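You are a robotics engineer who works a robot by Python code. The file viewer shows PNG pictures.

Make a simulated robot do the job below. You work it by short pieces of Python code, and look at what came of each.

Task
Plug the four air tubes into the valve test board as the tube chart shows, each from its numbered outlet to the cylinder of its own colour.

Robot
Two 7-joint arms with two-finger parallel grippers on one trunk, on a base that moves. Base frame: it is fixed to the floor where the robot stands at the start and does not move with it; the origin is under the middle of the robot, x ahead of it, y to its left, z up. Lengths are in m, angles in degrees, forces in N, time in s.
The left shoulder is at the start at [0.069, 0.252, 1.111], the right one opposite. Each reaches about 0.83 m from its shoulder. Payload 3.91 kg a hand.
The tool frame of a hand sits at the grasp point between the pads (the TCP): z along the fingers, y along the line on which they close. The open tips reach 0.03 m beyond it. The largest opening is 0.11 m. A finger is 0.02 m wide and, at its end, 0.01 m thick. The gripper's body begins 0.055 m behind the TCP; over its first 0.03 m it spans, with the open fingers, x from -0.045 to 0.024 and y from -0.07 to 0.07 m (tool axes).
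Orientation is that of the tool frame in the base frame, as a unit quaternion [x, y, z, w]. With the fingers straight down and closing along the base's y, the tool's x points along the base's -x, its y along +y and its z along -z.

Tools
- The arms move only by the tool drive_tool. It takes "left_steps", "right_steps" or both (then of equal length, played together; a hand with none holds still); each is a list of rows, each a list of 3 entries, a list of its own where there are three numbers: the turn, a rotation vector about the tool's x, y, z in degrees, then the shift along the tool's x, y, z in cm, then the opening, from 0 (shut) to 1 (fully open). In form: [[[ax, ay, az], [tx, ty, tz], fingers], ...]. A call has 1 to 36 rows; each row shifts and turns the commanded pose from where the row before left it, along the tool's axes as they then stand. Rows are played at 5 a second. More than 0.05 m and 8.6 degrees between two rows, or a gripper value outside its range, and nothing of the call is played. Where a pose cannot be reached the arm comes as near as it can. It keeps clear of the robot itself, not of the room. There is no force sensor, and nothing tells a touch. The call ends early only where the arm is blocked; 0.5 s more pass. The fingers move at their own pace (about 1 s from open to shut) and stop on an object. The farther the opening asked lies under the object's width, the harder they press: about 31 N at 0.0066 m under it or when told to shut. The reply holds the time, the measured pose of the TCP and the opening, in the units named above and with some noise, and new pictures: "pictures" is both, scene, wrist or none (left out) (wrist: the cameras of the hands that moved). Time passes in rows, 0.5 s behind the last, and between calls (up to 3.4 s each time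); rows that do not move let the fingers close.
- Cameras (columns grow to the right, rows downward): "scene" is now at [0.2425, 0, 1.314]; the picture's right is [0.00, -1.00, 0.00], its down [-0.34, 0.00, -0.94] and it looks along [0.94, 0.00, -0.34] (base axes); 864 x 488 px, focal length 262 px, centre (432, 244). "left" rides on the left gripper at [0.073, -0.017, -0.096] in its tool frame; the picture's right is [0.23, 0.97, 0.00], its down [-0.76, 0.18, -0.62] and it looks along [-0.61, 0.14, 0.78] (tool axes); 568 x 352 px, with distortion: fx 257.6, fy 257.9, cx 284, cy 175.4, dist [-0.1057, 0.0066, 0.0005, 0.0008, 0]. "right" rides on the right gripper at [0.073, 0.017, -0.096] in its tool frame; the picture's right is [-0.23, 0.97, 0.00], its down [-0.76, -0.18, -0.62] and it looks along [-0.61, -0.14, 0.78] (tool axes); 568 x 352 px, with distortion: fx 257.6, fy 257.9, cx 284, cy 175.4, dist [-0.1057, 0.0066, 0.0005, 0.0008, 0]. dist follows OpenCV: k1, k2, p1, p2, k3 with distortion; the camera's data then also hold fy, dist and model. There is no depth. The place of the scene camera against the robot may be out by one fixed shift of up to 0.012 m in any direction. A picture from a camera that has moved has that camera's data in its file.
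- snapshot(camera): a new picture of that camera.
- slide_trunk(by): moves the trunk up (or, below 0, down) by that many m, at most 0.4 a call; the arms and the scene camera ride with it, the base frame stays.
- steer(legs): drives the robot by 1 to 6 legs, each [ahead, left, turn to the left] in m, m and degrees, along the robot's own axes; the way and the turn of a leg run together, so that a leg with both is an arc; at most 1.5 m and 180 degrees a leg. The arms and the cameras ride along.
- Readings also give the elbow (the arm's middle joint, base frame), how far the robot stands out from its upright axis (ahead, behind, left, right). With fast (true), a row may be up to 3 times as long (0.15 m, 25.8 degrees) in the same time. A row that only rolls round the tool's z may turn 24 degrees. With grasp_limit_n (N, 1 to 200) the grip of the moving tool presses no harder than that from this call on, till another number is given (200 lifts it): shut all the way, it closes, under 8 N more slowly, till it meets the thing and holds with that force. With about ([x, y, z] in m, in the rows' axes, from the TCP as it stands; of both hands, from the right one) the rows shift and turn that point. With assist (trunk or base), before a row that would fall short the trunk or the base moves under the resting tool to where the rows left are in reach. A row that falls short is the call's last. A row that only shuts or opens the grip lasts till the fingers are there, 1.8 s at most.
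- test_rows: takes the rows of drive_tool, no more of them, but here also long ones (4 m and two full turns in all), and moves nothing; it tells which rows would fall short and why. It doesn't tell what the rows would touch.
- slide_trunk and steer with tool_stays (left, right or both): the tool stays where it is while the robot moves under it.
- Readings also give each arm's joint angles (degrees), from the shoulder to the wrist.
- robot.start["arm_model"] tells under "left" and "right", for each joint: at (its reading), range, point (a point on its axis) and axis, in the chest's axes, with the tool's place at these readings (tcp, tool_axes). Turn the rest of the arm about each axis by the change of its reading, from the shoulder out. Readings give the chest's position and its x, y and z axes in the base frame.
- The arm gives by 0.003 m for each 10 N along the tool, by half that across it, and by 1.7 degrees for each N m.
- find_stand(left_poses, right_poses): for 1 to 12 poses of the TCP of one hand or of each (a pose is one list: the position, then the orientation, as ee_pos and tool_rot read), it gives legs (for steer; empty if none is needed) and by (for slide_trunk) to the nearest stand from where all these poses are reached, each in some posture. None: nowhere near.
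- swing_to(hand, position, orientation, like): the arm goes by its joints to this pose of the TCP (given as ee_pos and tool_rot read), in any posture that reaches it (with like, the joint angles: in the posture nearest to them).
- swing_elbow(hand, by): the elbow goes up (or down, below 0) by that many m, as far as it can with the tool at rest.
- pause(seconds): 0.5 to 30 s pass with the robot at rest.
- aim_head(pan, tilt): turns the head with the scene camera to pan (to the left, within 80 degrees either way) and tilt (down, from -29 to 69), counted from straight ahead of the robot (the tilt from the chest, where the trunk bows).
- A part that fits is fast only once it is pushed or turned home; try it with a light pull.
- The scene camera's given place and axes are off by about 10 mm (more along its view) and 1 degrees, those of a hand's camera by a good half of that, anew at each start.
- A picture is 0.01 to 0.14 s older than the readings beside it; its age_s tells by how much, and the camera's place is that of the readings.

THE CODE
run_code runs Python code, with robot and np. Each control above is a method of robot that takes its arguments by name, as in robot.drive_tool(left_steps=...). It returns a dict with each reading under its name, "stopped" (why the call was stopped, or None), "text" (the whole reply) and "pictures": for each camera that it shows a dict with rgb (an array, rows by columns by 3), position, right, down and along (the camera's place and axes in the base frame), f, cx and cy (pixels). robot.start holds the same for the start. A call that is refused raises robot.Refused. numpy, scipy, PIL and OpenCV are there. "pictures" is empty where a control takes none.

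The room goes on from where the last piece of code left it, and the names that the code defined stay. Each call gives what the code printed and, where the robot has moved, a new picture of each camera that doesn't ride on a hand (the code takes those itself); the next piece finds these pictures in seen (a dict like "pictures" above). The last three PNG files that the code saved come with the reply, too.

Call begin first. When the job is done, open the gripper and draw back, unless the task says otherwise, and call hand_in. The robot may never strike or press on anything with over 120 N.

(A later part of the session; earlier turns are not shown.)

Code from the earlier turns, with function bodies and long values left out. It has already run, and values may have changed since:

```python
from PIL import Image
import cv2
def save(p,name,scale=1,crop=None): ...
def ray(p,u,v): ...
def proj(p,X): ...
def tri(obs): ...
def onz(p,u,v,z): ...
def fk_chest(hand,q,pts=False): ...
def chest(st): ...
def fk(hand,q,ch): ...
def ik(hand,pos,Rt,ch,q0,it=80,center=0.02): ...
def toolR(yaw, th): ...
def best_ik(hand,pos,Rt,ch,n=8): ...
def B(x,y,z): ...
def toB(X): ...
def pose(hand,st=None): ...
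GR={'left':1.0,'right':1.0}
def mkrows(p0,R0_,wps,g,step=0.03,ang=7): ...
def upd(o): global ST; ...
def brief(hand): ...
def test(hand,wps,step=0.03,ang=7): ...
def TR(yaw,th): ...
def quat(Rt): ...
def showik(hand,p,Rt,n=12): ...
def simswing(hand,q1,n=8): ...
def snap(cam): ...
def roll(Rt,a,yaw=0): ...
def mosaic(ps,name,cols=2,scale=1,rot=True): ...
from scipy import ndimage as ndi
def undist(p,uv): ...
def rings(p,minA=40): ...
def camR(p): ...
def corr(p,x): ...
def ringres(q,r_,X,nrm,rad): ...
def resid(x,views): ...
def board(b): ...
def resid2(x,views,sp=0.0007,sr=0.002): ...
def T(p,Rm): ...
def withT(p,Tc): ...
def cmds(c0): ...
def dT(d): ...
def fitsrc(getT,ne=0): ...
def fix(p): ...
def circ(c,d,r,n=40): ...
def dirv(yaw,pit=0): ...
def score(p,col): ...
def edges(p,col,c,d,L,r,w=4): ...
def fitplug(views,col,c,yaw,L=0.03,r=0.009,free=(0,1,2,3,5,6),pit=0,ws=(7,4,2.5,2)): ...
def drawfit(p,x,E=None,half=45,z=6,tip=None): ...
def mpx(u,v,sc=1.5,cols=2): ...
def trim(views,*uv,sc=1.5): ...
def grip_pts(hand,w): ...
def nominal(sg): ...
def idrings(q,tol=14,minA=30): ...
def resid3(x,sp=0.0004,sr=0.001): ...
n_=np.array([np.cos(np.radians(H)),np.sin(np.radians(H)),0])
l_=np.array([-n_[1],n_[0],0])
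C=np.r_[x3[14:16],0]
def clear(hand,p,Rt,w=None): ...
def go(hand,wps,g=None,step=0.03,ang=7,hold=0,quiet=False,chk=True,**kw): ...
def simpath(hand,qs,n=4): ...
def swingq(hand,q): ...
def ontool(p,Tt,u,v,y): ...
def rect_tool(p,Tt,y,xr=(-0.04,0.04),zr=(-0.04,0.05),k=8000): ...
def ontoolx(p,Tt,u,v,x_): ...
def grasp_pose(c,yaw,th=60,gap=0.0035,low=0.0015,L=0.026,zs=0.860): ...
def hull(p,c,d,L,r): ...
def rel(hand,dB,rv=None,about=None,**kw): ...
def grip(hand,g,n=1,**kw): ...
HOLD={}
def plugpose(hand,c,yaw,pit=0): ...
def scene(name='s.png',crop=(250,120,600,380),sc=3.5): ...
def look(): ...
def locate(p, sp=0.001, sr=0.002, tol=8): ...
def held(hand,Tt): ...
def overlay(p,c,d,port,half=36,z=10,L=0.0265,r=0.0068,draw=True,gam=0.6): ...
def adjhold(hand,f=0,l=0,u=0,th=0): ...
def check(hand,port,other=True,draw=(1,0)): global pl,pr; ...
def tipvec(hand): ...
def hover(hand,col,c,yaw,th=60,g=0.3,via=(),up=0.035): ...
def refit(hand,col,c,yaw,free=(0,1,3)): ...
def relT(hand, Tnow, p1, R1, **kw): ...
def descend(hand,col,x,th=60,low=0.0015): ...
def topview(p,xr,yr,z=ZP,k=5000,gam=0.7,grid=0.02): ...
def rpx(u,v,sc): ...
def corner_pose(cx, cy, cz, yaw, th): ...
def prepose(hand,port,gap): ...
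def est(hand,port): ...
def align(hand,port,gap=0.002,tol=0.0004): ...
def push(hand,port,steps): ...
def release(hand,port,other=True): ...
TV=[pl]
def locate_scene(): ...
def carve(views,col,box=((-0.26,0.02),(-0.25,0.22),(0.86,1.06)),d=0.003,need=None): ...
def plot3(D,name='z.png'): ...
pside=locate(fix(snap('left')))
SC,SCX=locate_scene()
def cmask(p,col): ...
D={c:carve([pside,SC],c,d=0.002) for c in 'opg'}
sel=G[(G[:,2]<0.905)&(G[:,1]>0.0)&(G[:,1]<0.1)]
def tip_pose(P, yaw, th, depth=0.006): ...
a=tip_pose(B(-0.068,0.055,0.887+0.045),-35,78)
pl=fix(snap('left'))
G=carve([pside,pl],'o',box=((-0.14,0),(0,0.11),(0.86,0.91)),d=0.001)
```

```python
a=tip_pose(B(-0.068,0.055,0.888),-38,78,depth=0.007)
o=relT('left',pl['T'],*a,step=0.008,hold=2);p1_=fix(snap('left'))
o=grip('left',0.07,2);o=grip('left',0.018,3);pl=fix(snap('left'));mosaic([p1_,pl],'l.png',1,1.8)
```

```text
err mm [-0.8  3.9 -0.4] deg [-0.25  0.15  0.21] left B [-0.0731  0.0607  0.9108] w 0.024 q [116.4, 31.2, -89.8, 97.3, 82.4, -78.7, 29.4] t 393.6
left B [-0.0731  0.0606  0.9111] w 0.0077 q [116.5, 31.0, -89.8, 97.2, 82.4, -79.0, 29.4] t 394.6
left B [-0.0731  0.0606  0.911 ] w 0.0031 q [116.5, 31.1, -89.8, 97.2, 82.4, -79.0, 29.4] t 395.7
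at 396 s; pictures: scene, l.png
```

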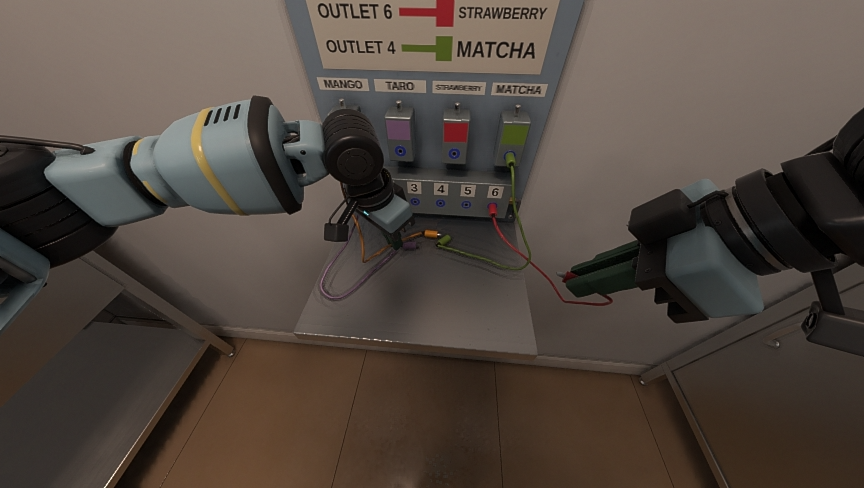

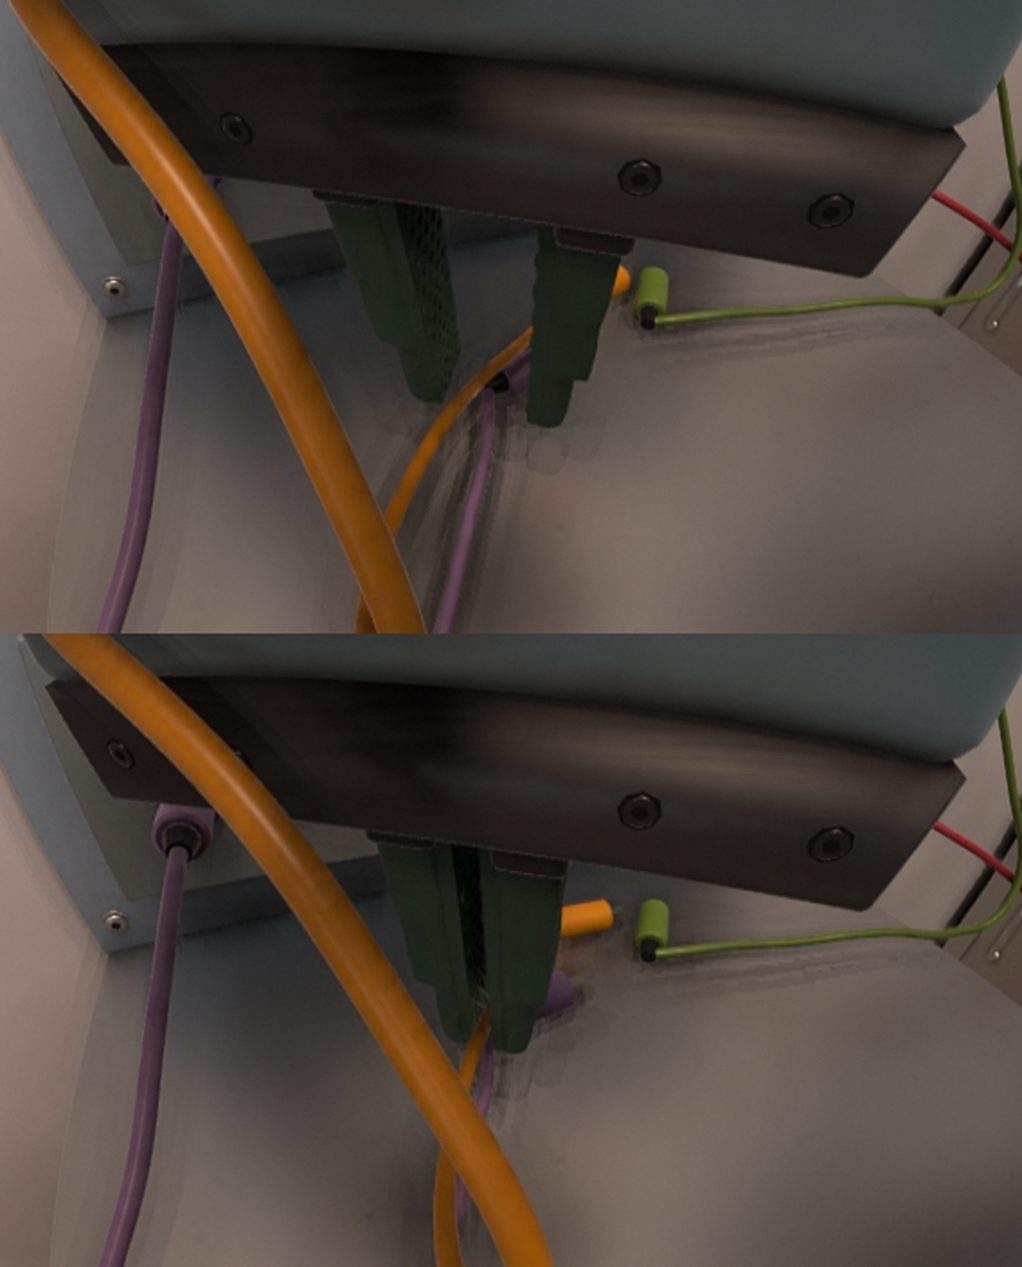

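```python
o=rel('left',[-0.005,-0.005,0.05],step=0.006)
o=rel('left',[-0.05,-0.02,0.02],step=0.006,hold=2)
pl=fix(snap('left'));mosaic([pl],'l.png',1,1.8);pr=look()
```

```text
err mm [-2.2 -1.  -0.7] deg [0. 0. 0.] left B [-0.0803  0.0546  0.9603] w 0.0031 q [121.0, 30.6, -87.6, 98.0, 86.7, -83.2, 30.4] t 398.0
 err mm [ 2.5  0.3 -0.3] deg [0. 0. 0.] left B [-0.1278  0.0348  0.98  ] w 0.0031 q [124.5, 30.7, -87.1, 107.6, 88.9, -85.0, 40.0] t 400.5
at 402 s; pictures: scene, l.png, r.png, s.png
```

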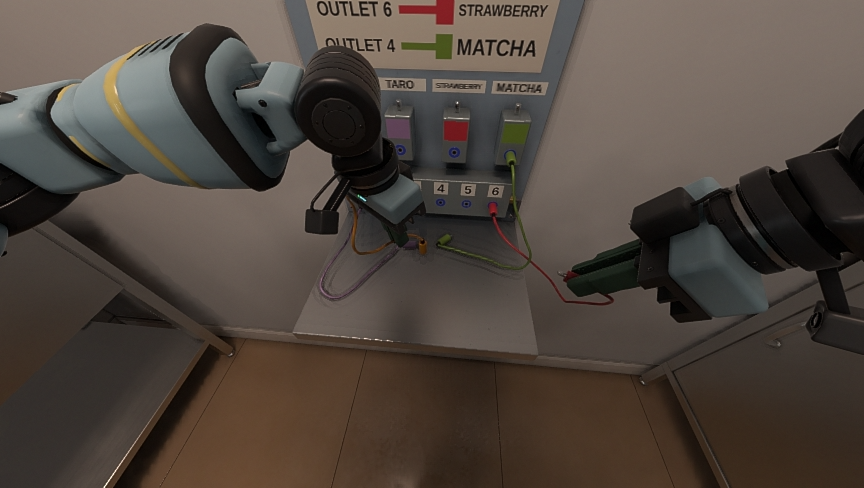

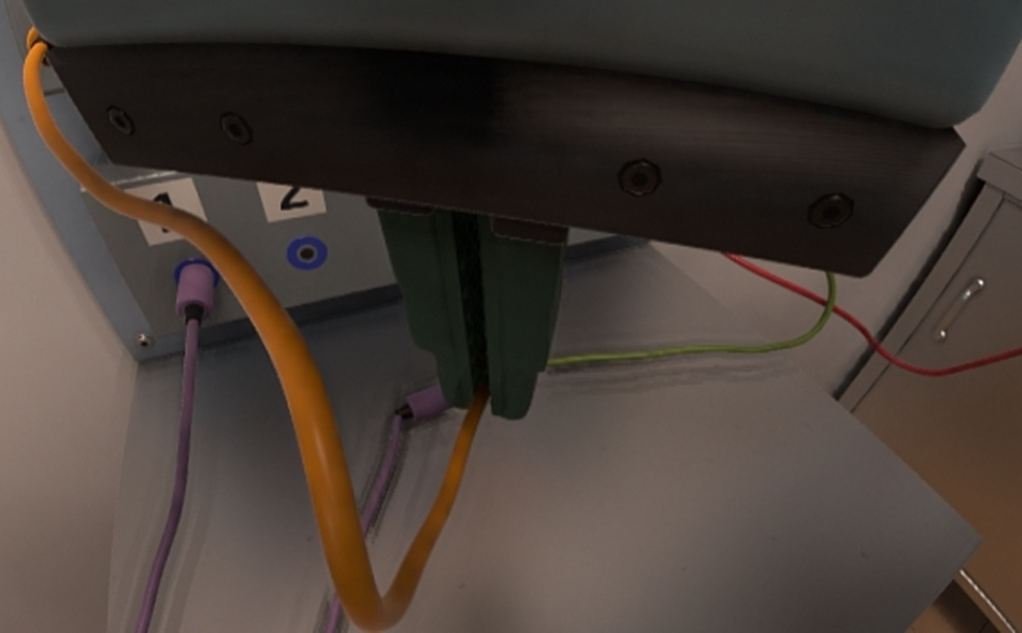

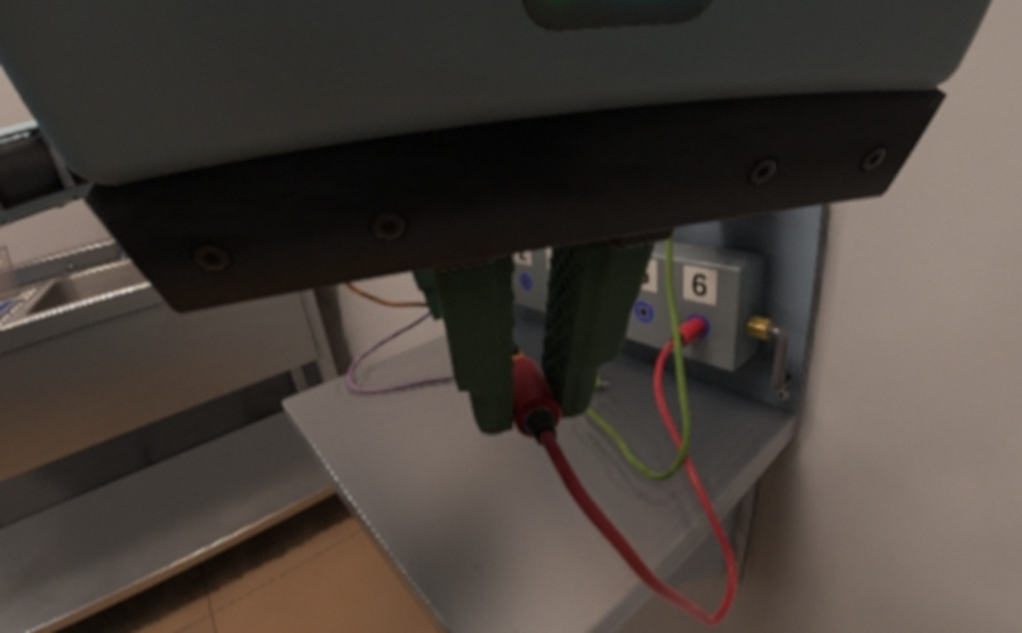

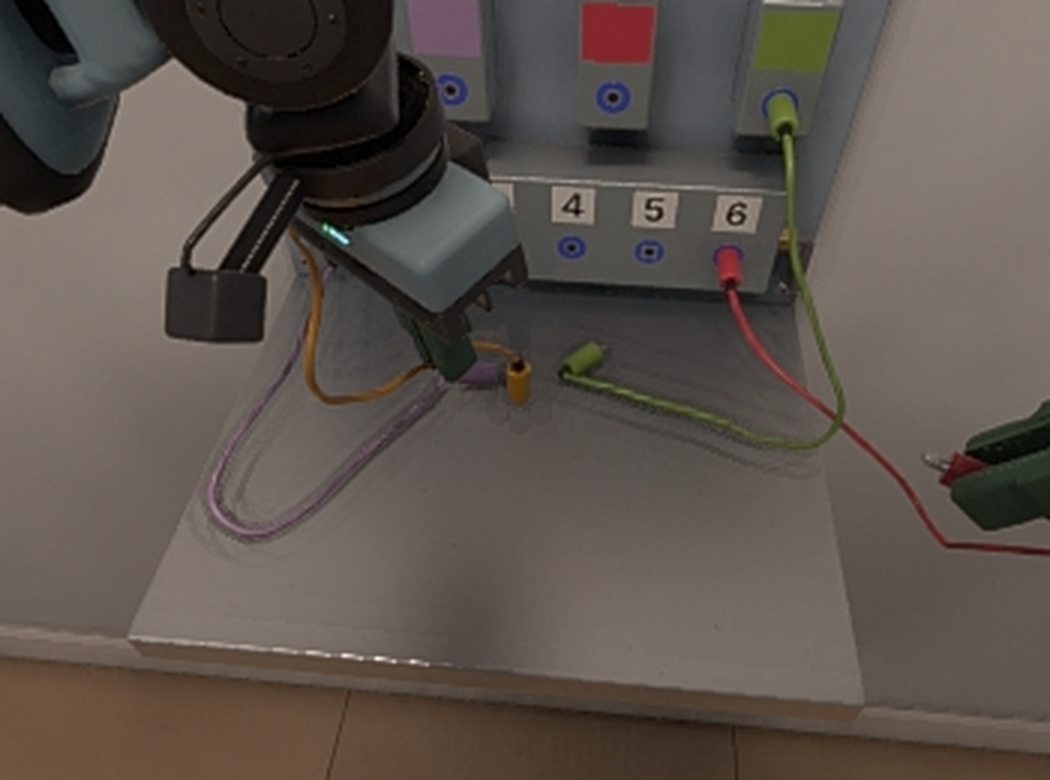

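```python
w=[tip_pose(B(-0.15,0.01,0.94),-40,76,0.007),tip_pose(B(-0.165,0.022,0.912),-42,72,0.007),tip_pose(B(-0.20,0.052,0.874),-45,64,0.007)]
print([clear('left',*a) for a in w])
o=go('left',w,step=0.005,ang=3,hold=3)
pl=fix(snap('left'));mosaic([pl],'l.png',1,1.8);pr=look()
```

```text
[(86, 71), (104, 42), (146, 3)]
 err mm [ 0.8 -0.6 -0.8] deg [ 0.15 -0.2   0.18] left B [-0.2063  0.0585  0.8939] w 0.0031 q [112.0, 45.3, -93.1, 134.0, 61.8, -69.7, 48.5] t 409.4
at 410 s; pictures: scene, l.png, r.png, s.png
```

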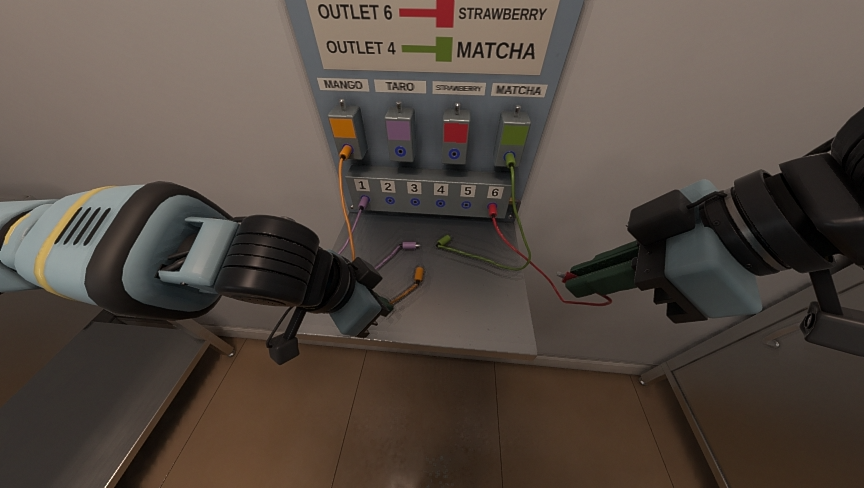

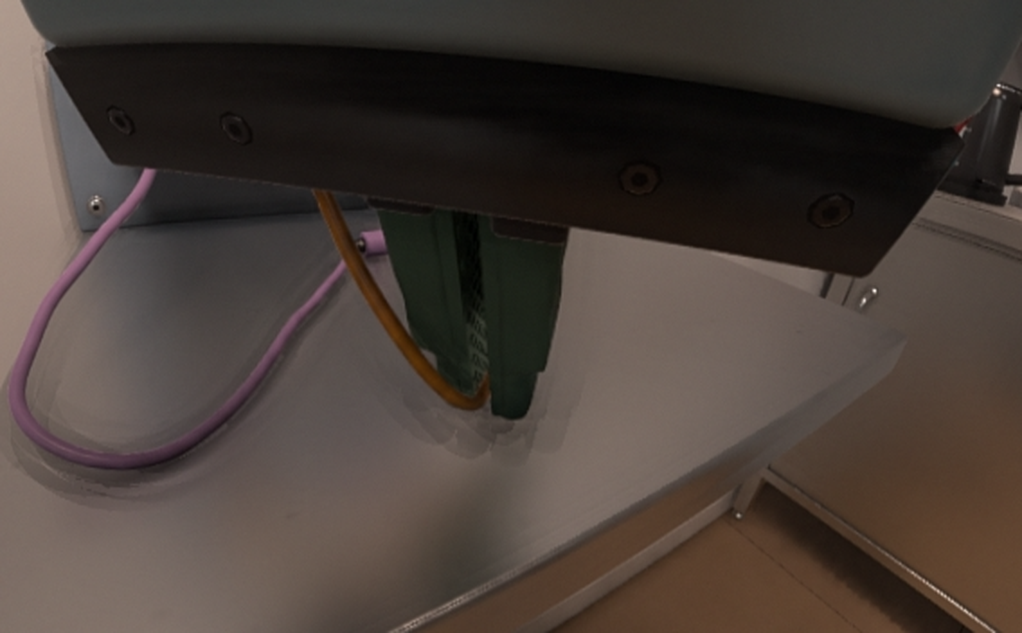

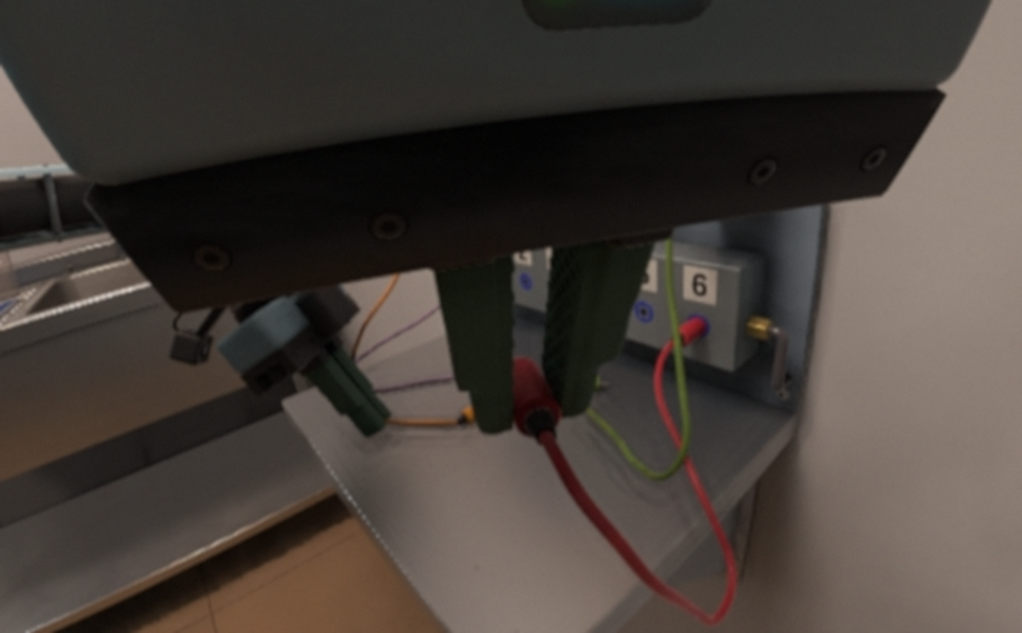

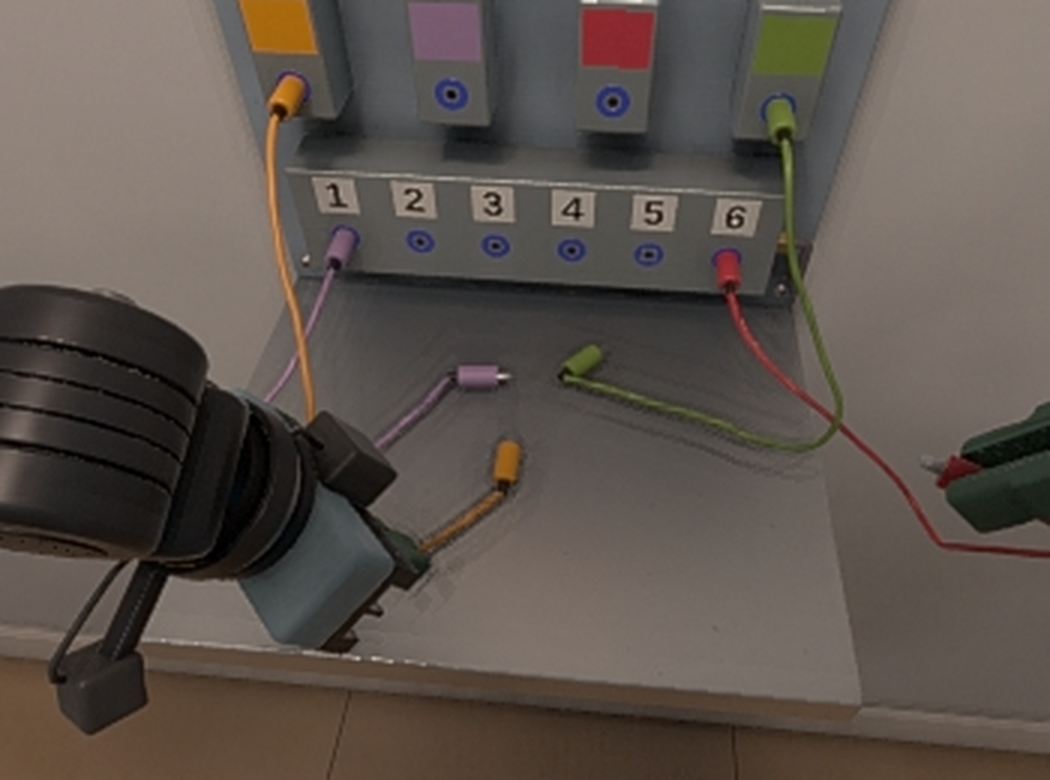

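```python
pl=fix(snap('left'));pr=fix(snap('right'));mosaic([pl,pr],'l.png',2,1.6);_=scene(sc=3)
Image.fromarray(topview(pl,(-0.24,0.0),(-0.14,0.16),k=3500)).save('t.png')
print(toB(pose('left')[0]),toB(pose('right')[0]),GR,HOLD)
```

```text
[-0.2063  0.0585  0.8939] [-0.2258 -0.2051  1.0342] {'left': 0.018, 'right': 0} {'left': {'c': array([0.0002, 0.0005, 0.029 ]), 'th': 60}, 'right': {'c': array([-0.0012,  0.0002,  0.0292]), 'th': 60}}
at 410 s; pictures: l.png, s.png, t.png
```

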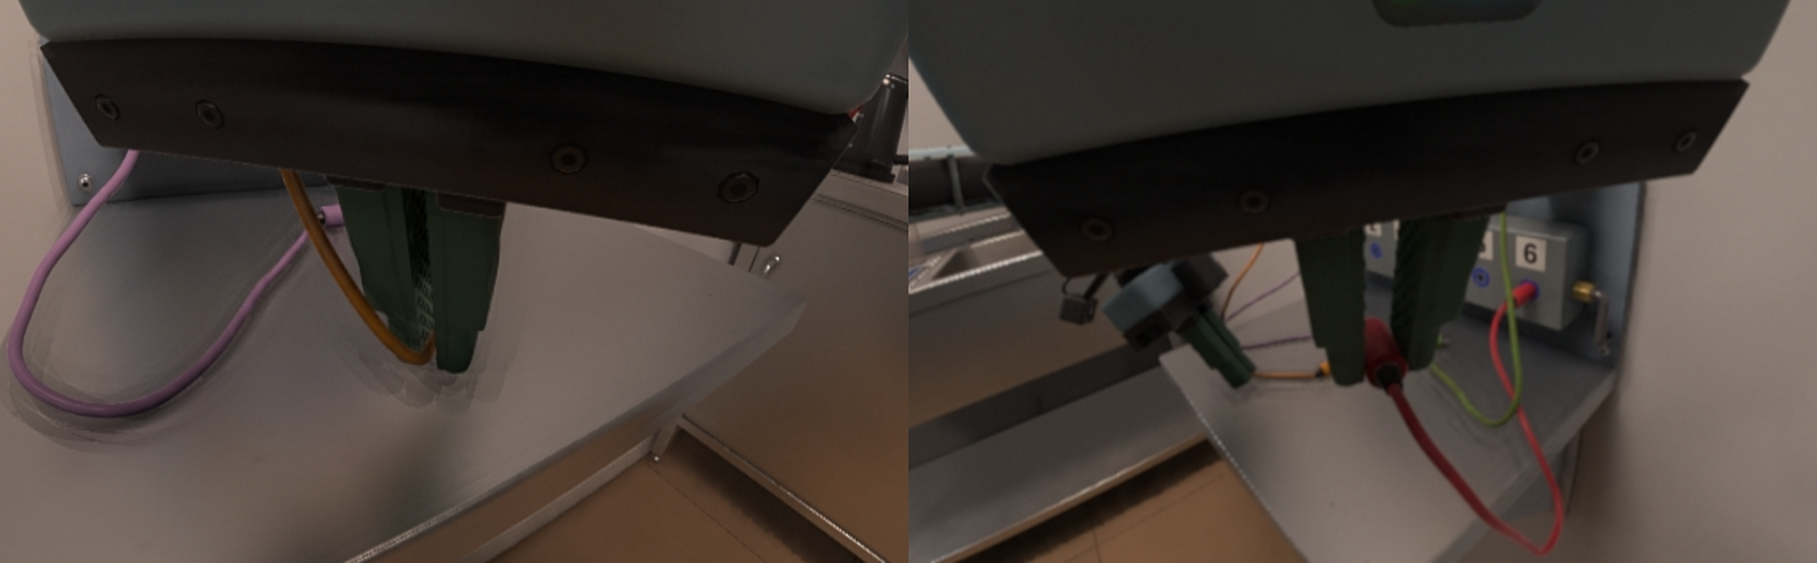

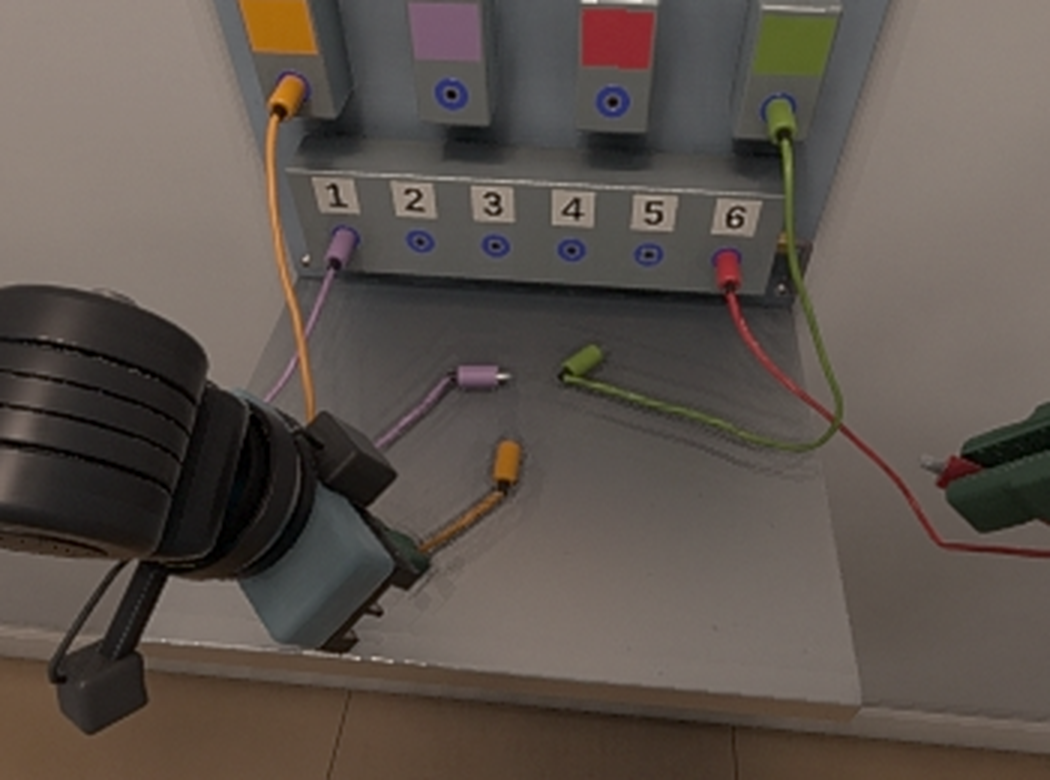

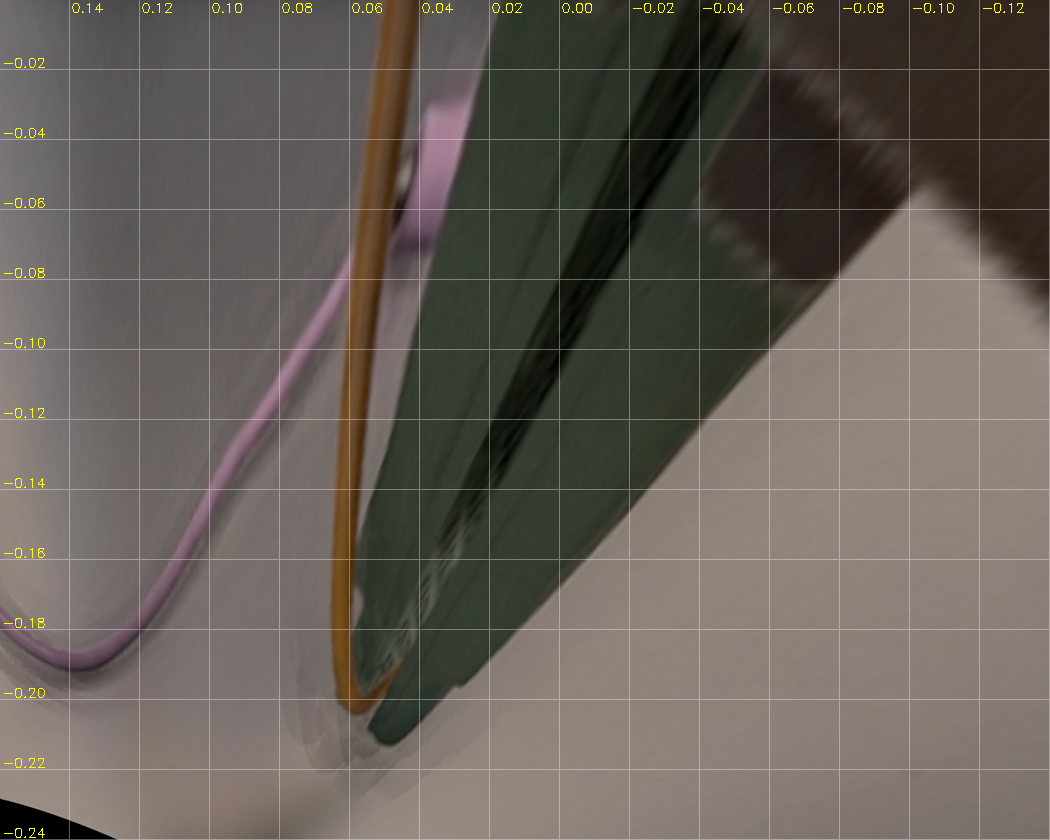

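```python
grip('left',0.08,3)
a=scene('s.png',sc=3)
robot.pause(seconds=1.0)
b=scene('s2.png',sc=3)
pl=fix(snap('left'));pr=fix(snap('right'));mosaic([pl,pr],'l.png',2,1.6)
```

```text
left B [-0.2063  0.0585  0.894 ] w 0.0084 q [112.0, 45.3, -93.1, 134.0, 61.8, -69.7, 48.5] t 410.6
at 412 s; pictures: scene, s.png, s2.png, l.png
```

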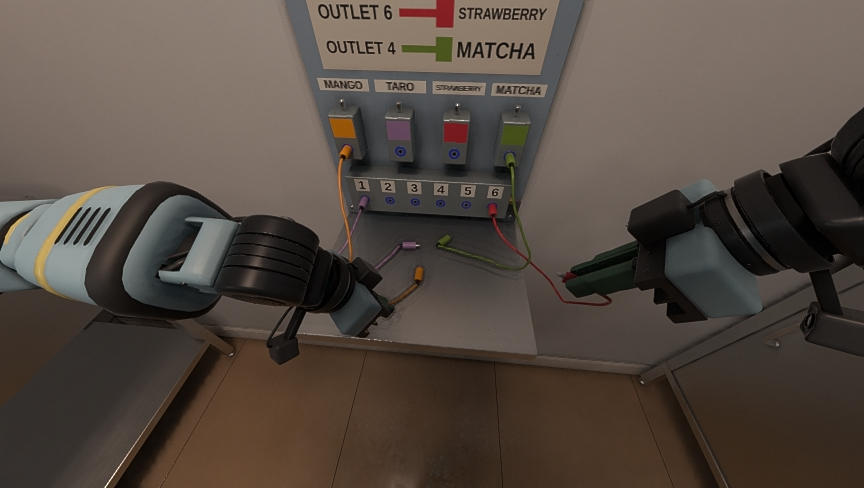

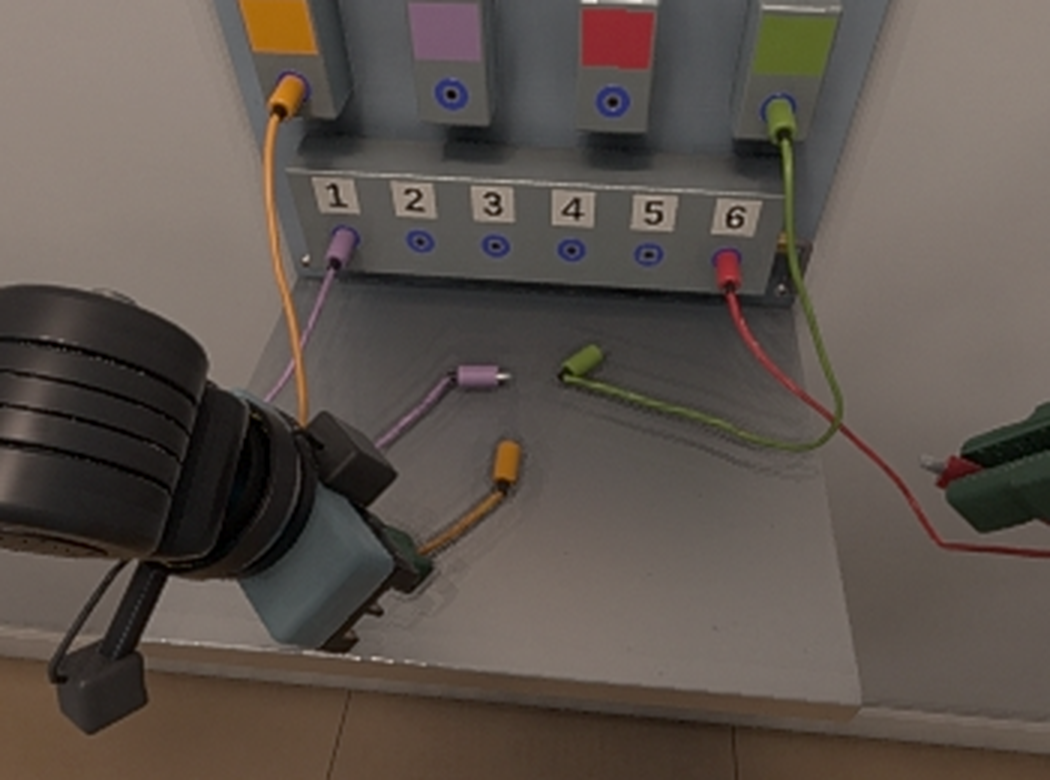

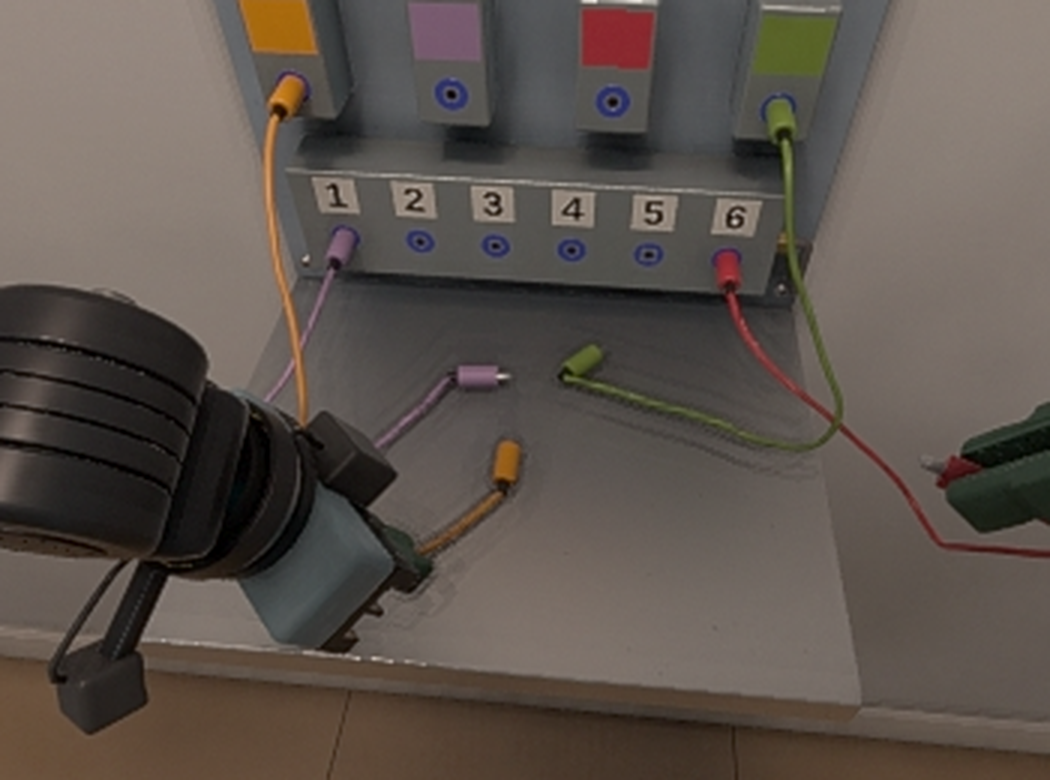

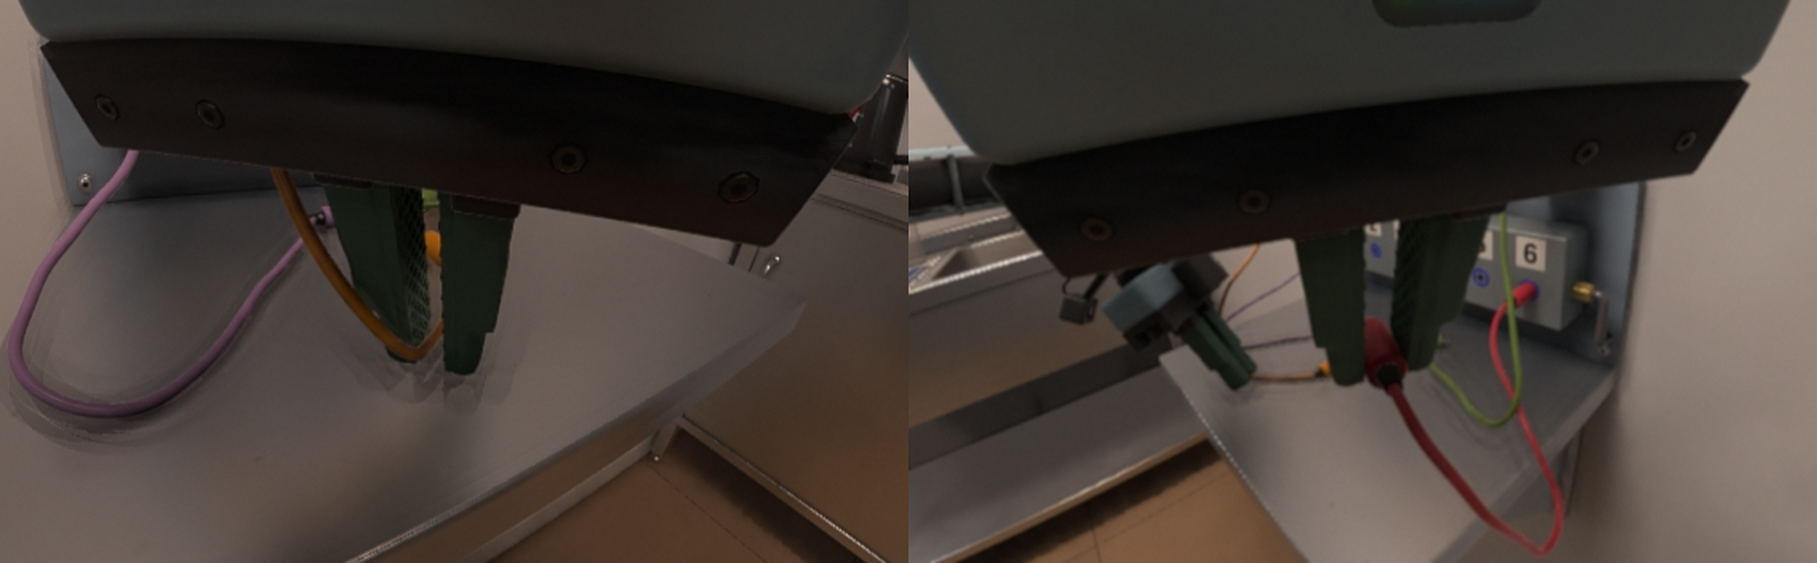

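```python
p1,R1=tip_pose(B(-0.173,0.029,0.874),-35,62,0.007)
print(clear('left',p1,R1),toB(p1))
go('left',[(p1,R1)],g=0.1,step=0.008,hold=2)
_=scene(sc=3)
pl=fix(snap('left'));pr=fix(snap('right'));mosaic([pl,pr],'l.png',2,1.6)
```

```text
(130, 3) [-0.1818  0.0352  0.8943]
 err mm [-0.3 -1.3  0.8] deg [ 0.06  0.31 -0.13] left B [-0.1821  0.0339  0.8951] w 0.0112 q [110.7, 38.8, -91.7, 129.4, 57.2, -73.9, 59.9] t 413.2
at 413 s; pictures: scene, s.png, l.png
```

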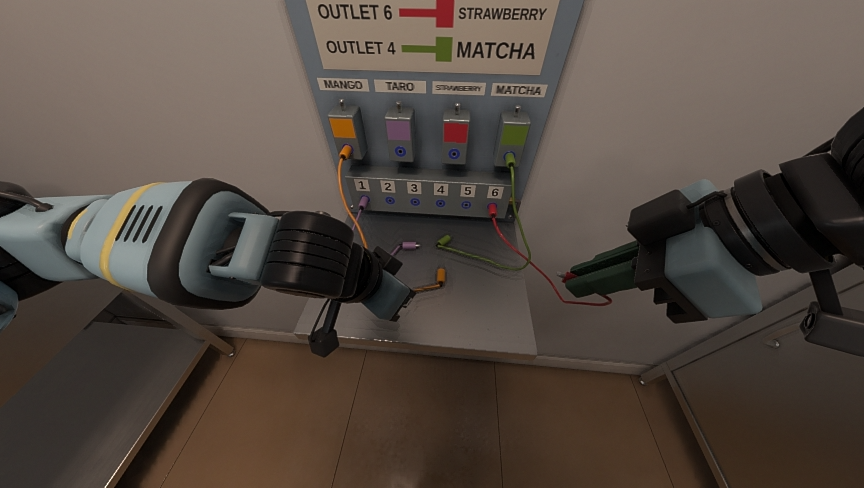

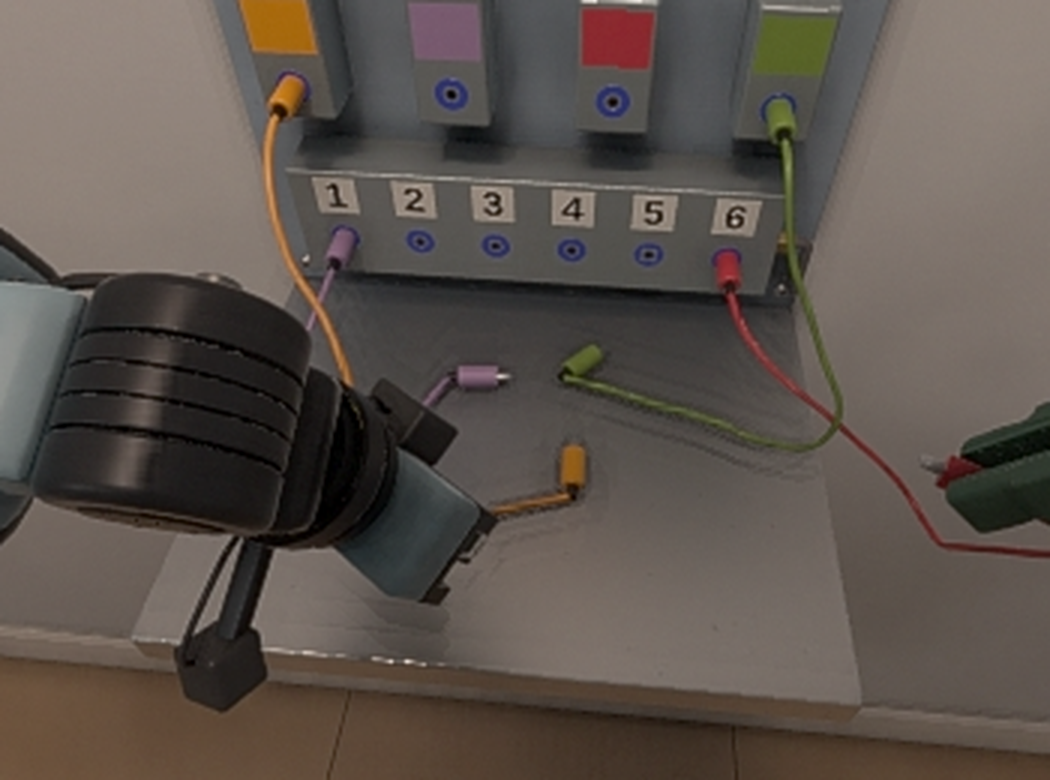

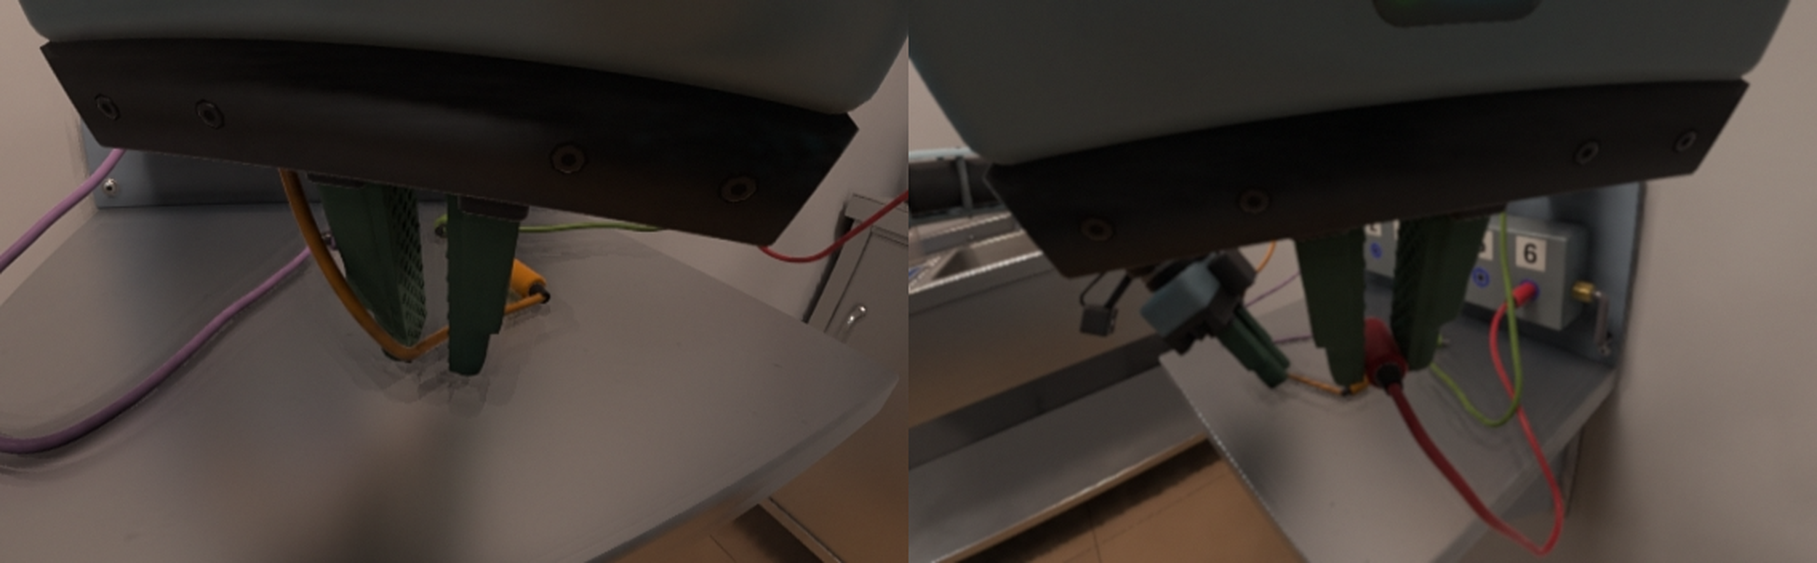

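```python
p1,R1=tip_pose(B(-0.150,0.045,0.874),-15,62,0.007)
print(clear('left',p1,R1),toB(p1))
go('left',[(p1,R1)],g=0.2,step=0.006,ang=4,hold=2)
_=scene(sc=3)
pl=fix(snap('left'));pr=fix(snap('right'));mosaic([pl,pr],'l.png',2,1.6)
```

```text
(129, 3) [-0.1604  0.0478  0.8943]
 err mm [-1.3  1.  -0.2] deg [-0.29 -0.28  0.15] left B [-0.1617  0.0488  0.8941] w 0.0223 q [110.2, 36.3, -90.9, 127.2, 53.2, -82.9, 78.7] t 415.2
at 415 s; pictures: scene, s.png, l.png
```

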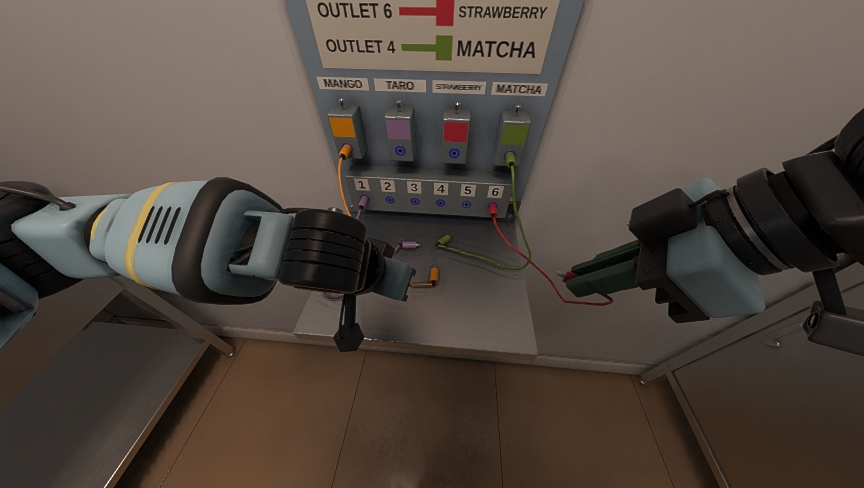

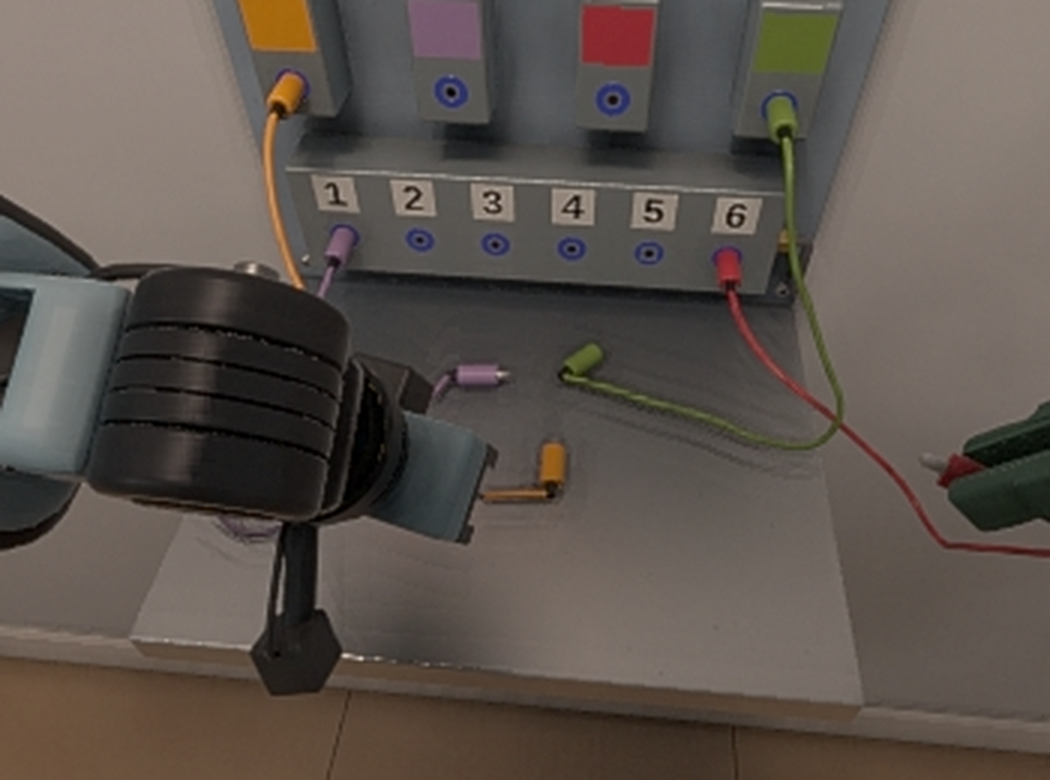

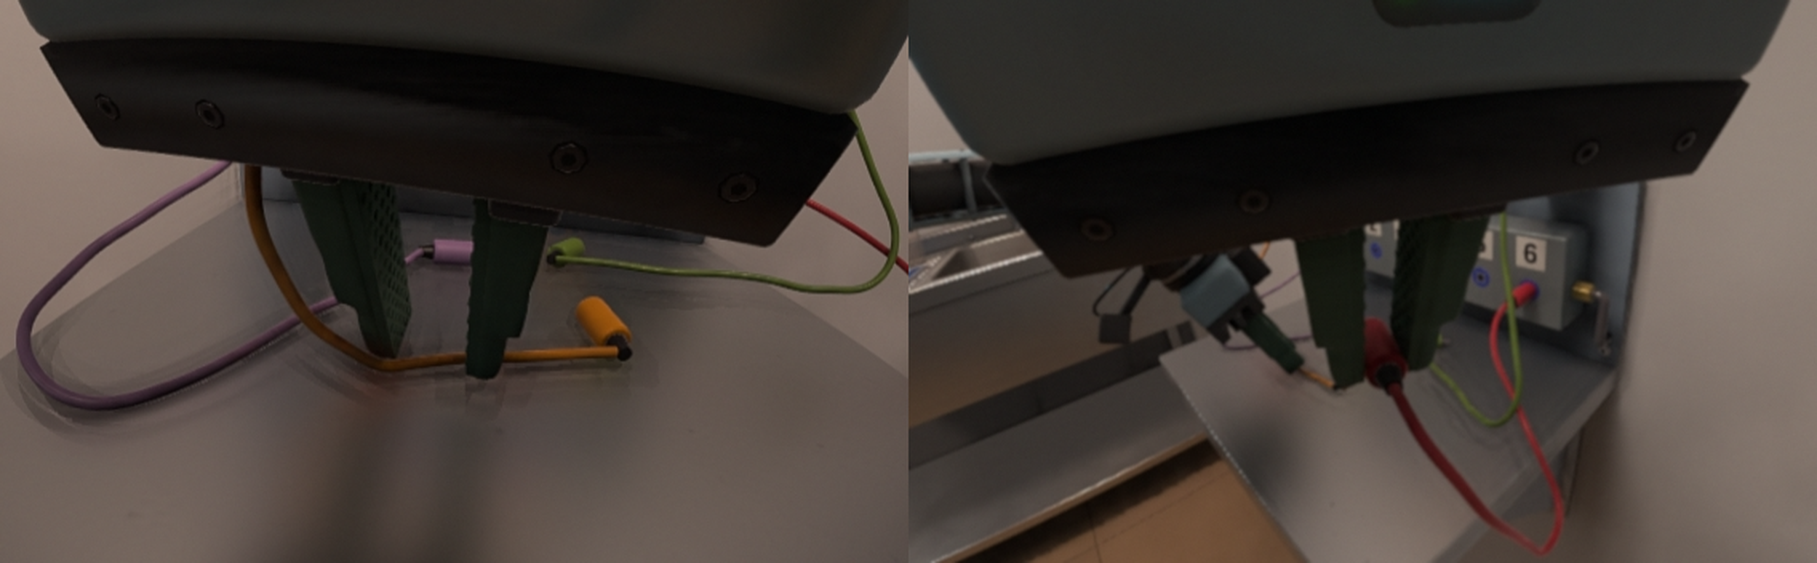

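```python
rel('left',[0.004,0,0.035],step=0.007,hold=2)
_=scene(sc=3)
pl=fix(snap('left'));mosaic([pl],'l.png',1,1.8)
Image.fromarray(topview(pl,(-0.22,0.0),(-0.14,0.16),k=3500)).save('t.png')
```

```text
err mm [-1.1  0.7 -0.1] deg [0. 0. 0.] left B [-0.1588  0.0494  0.929 ] w 0.0223 q [113.5, 36.3, -88.2, 127.2, 58.5, -84.6, 77.5] t 416.9
at 418 s; pictures: scene, s.png, l.png, t.png
```

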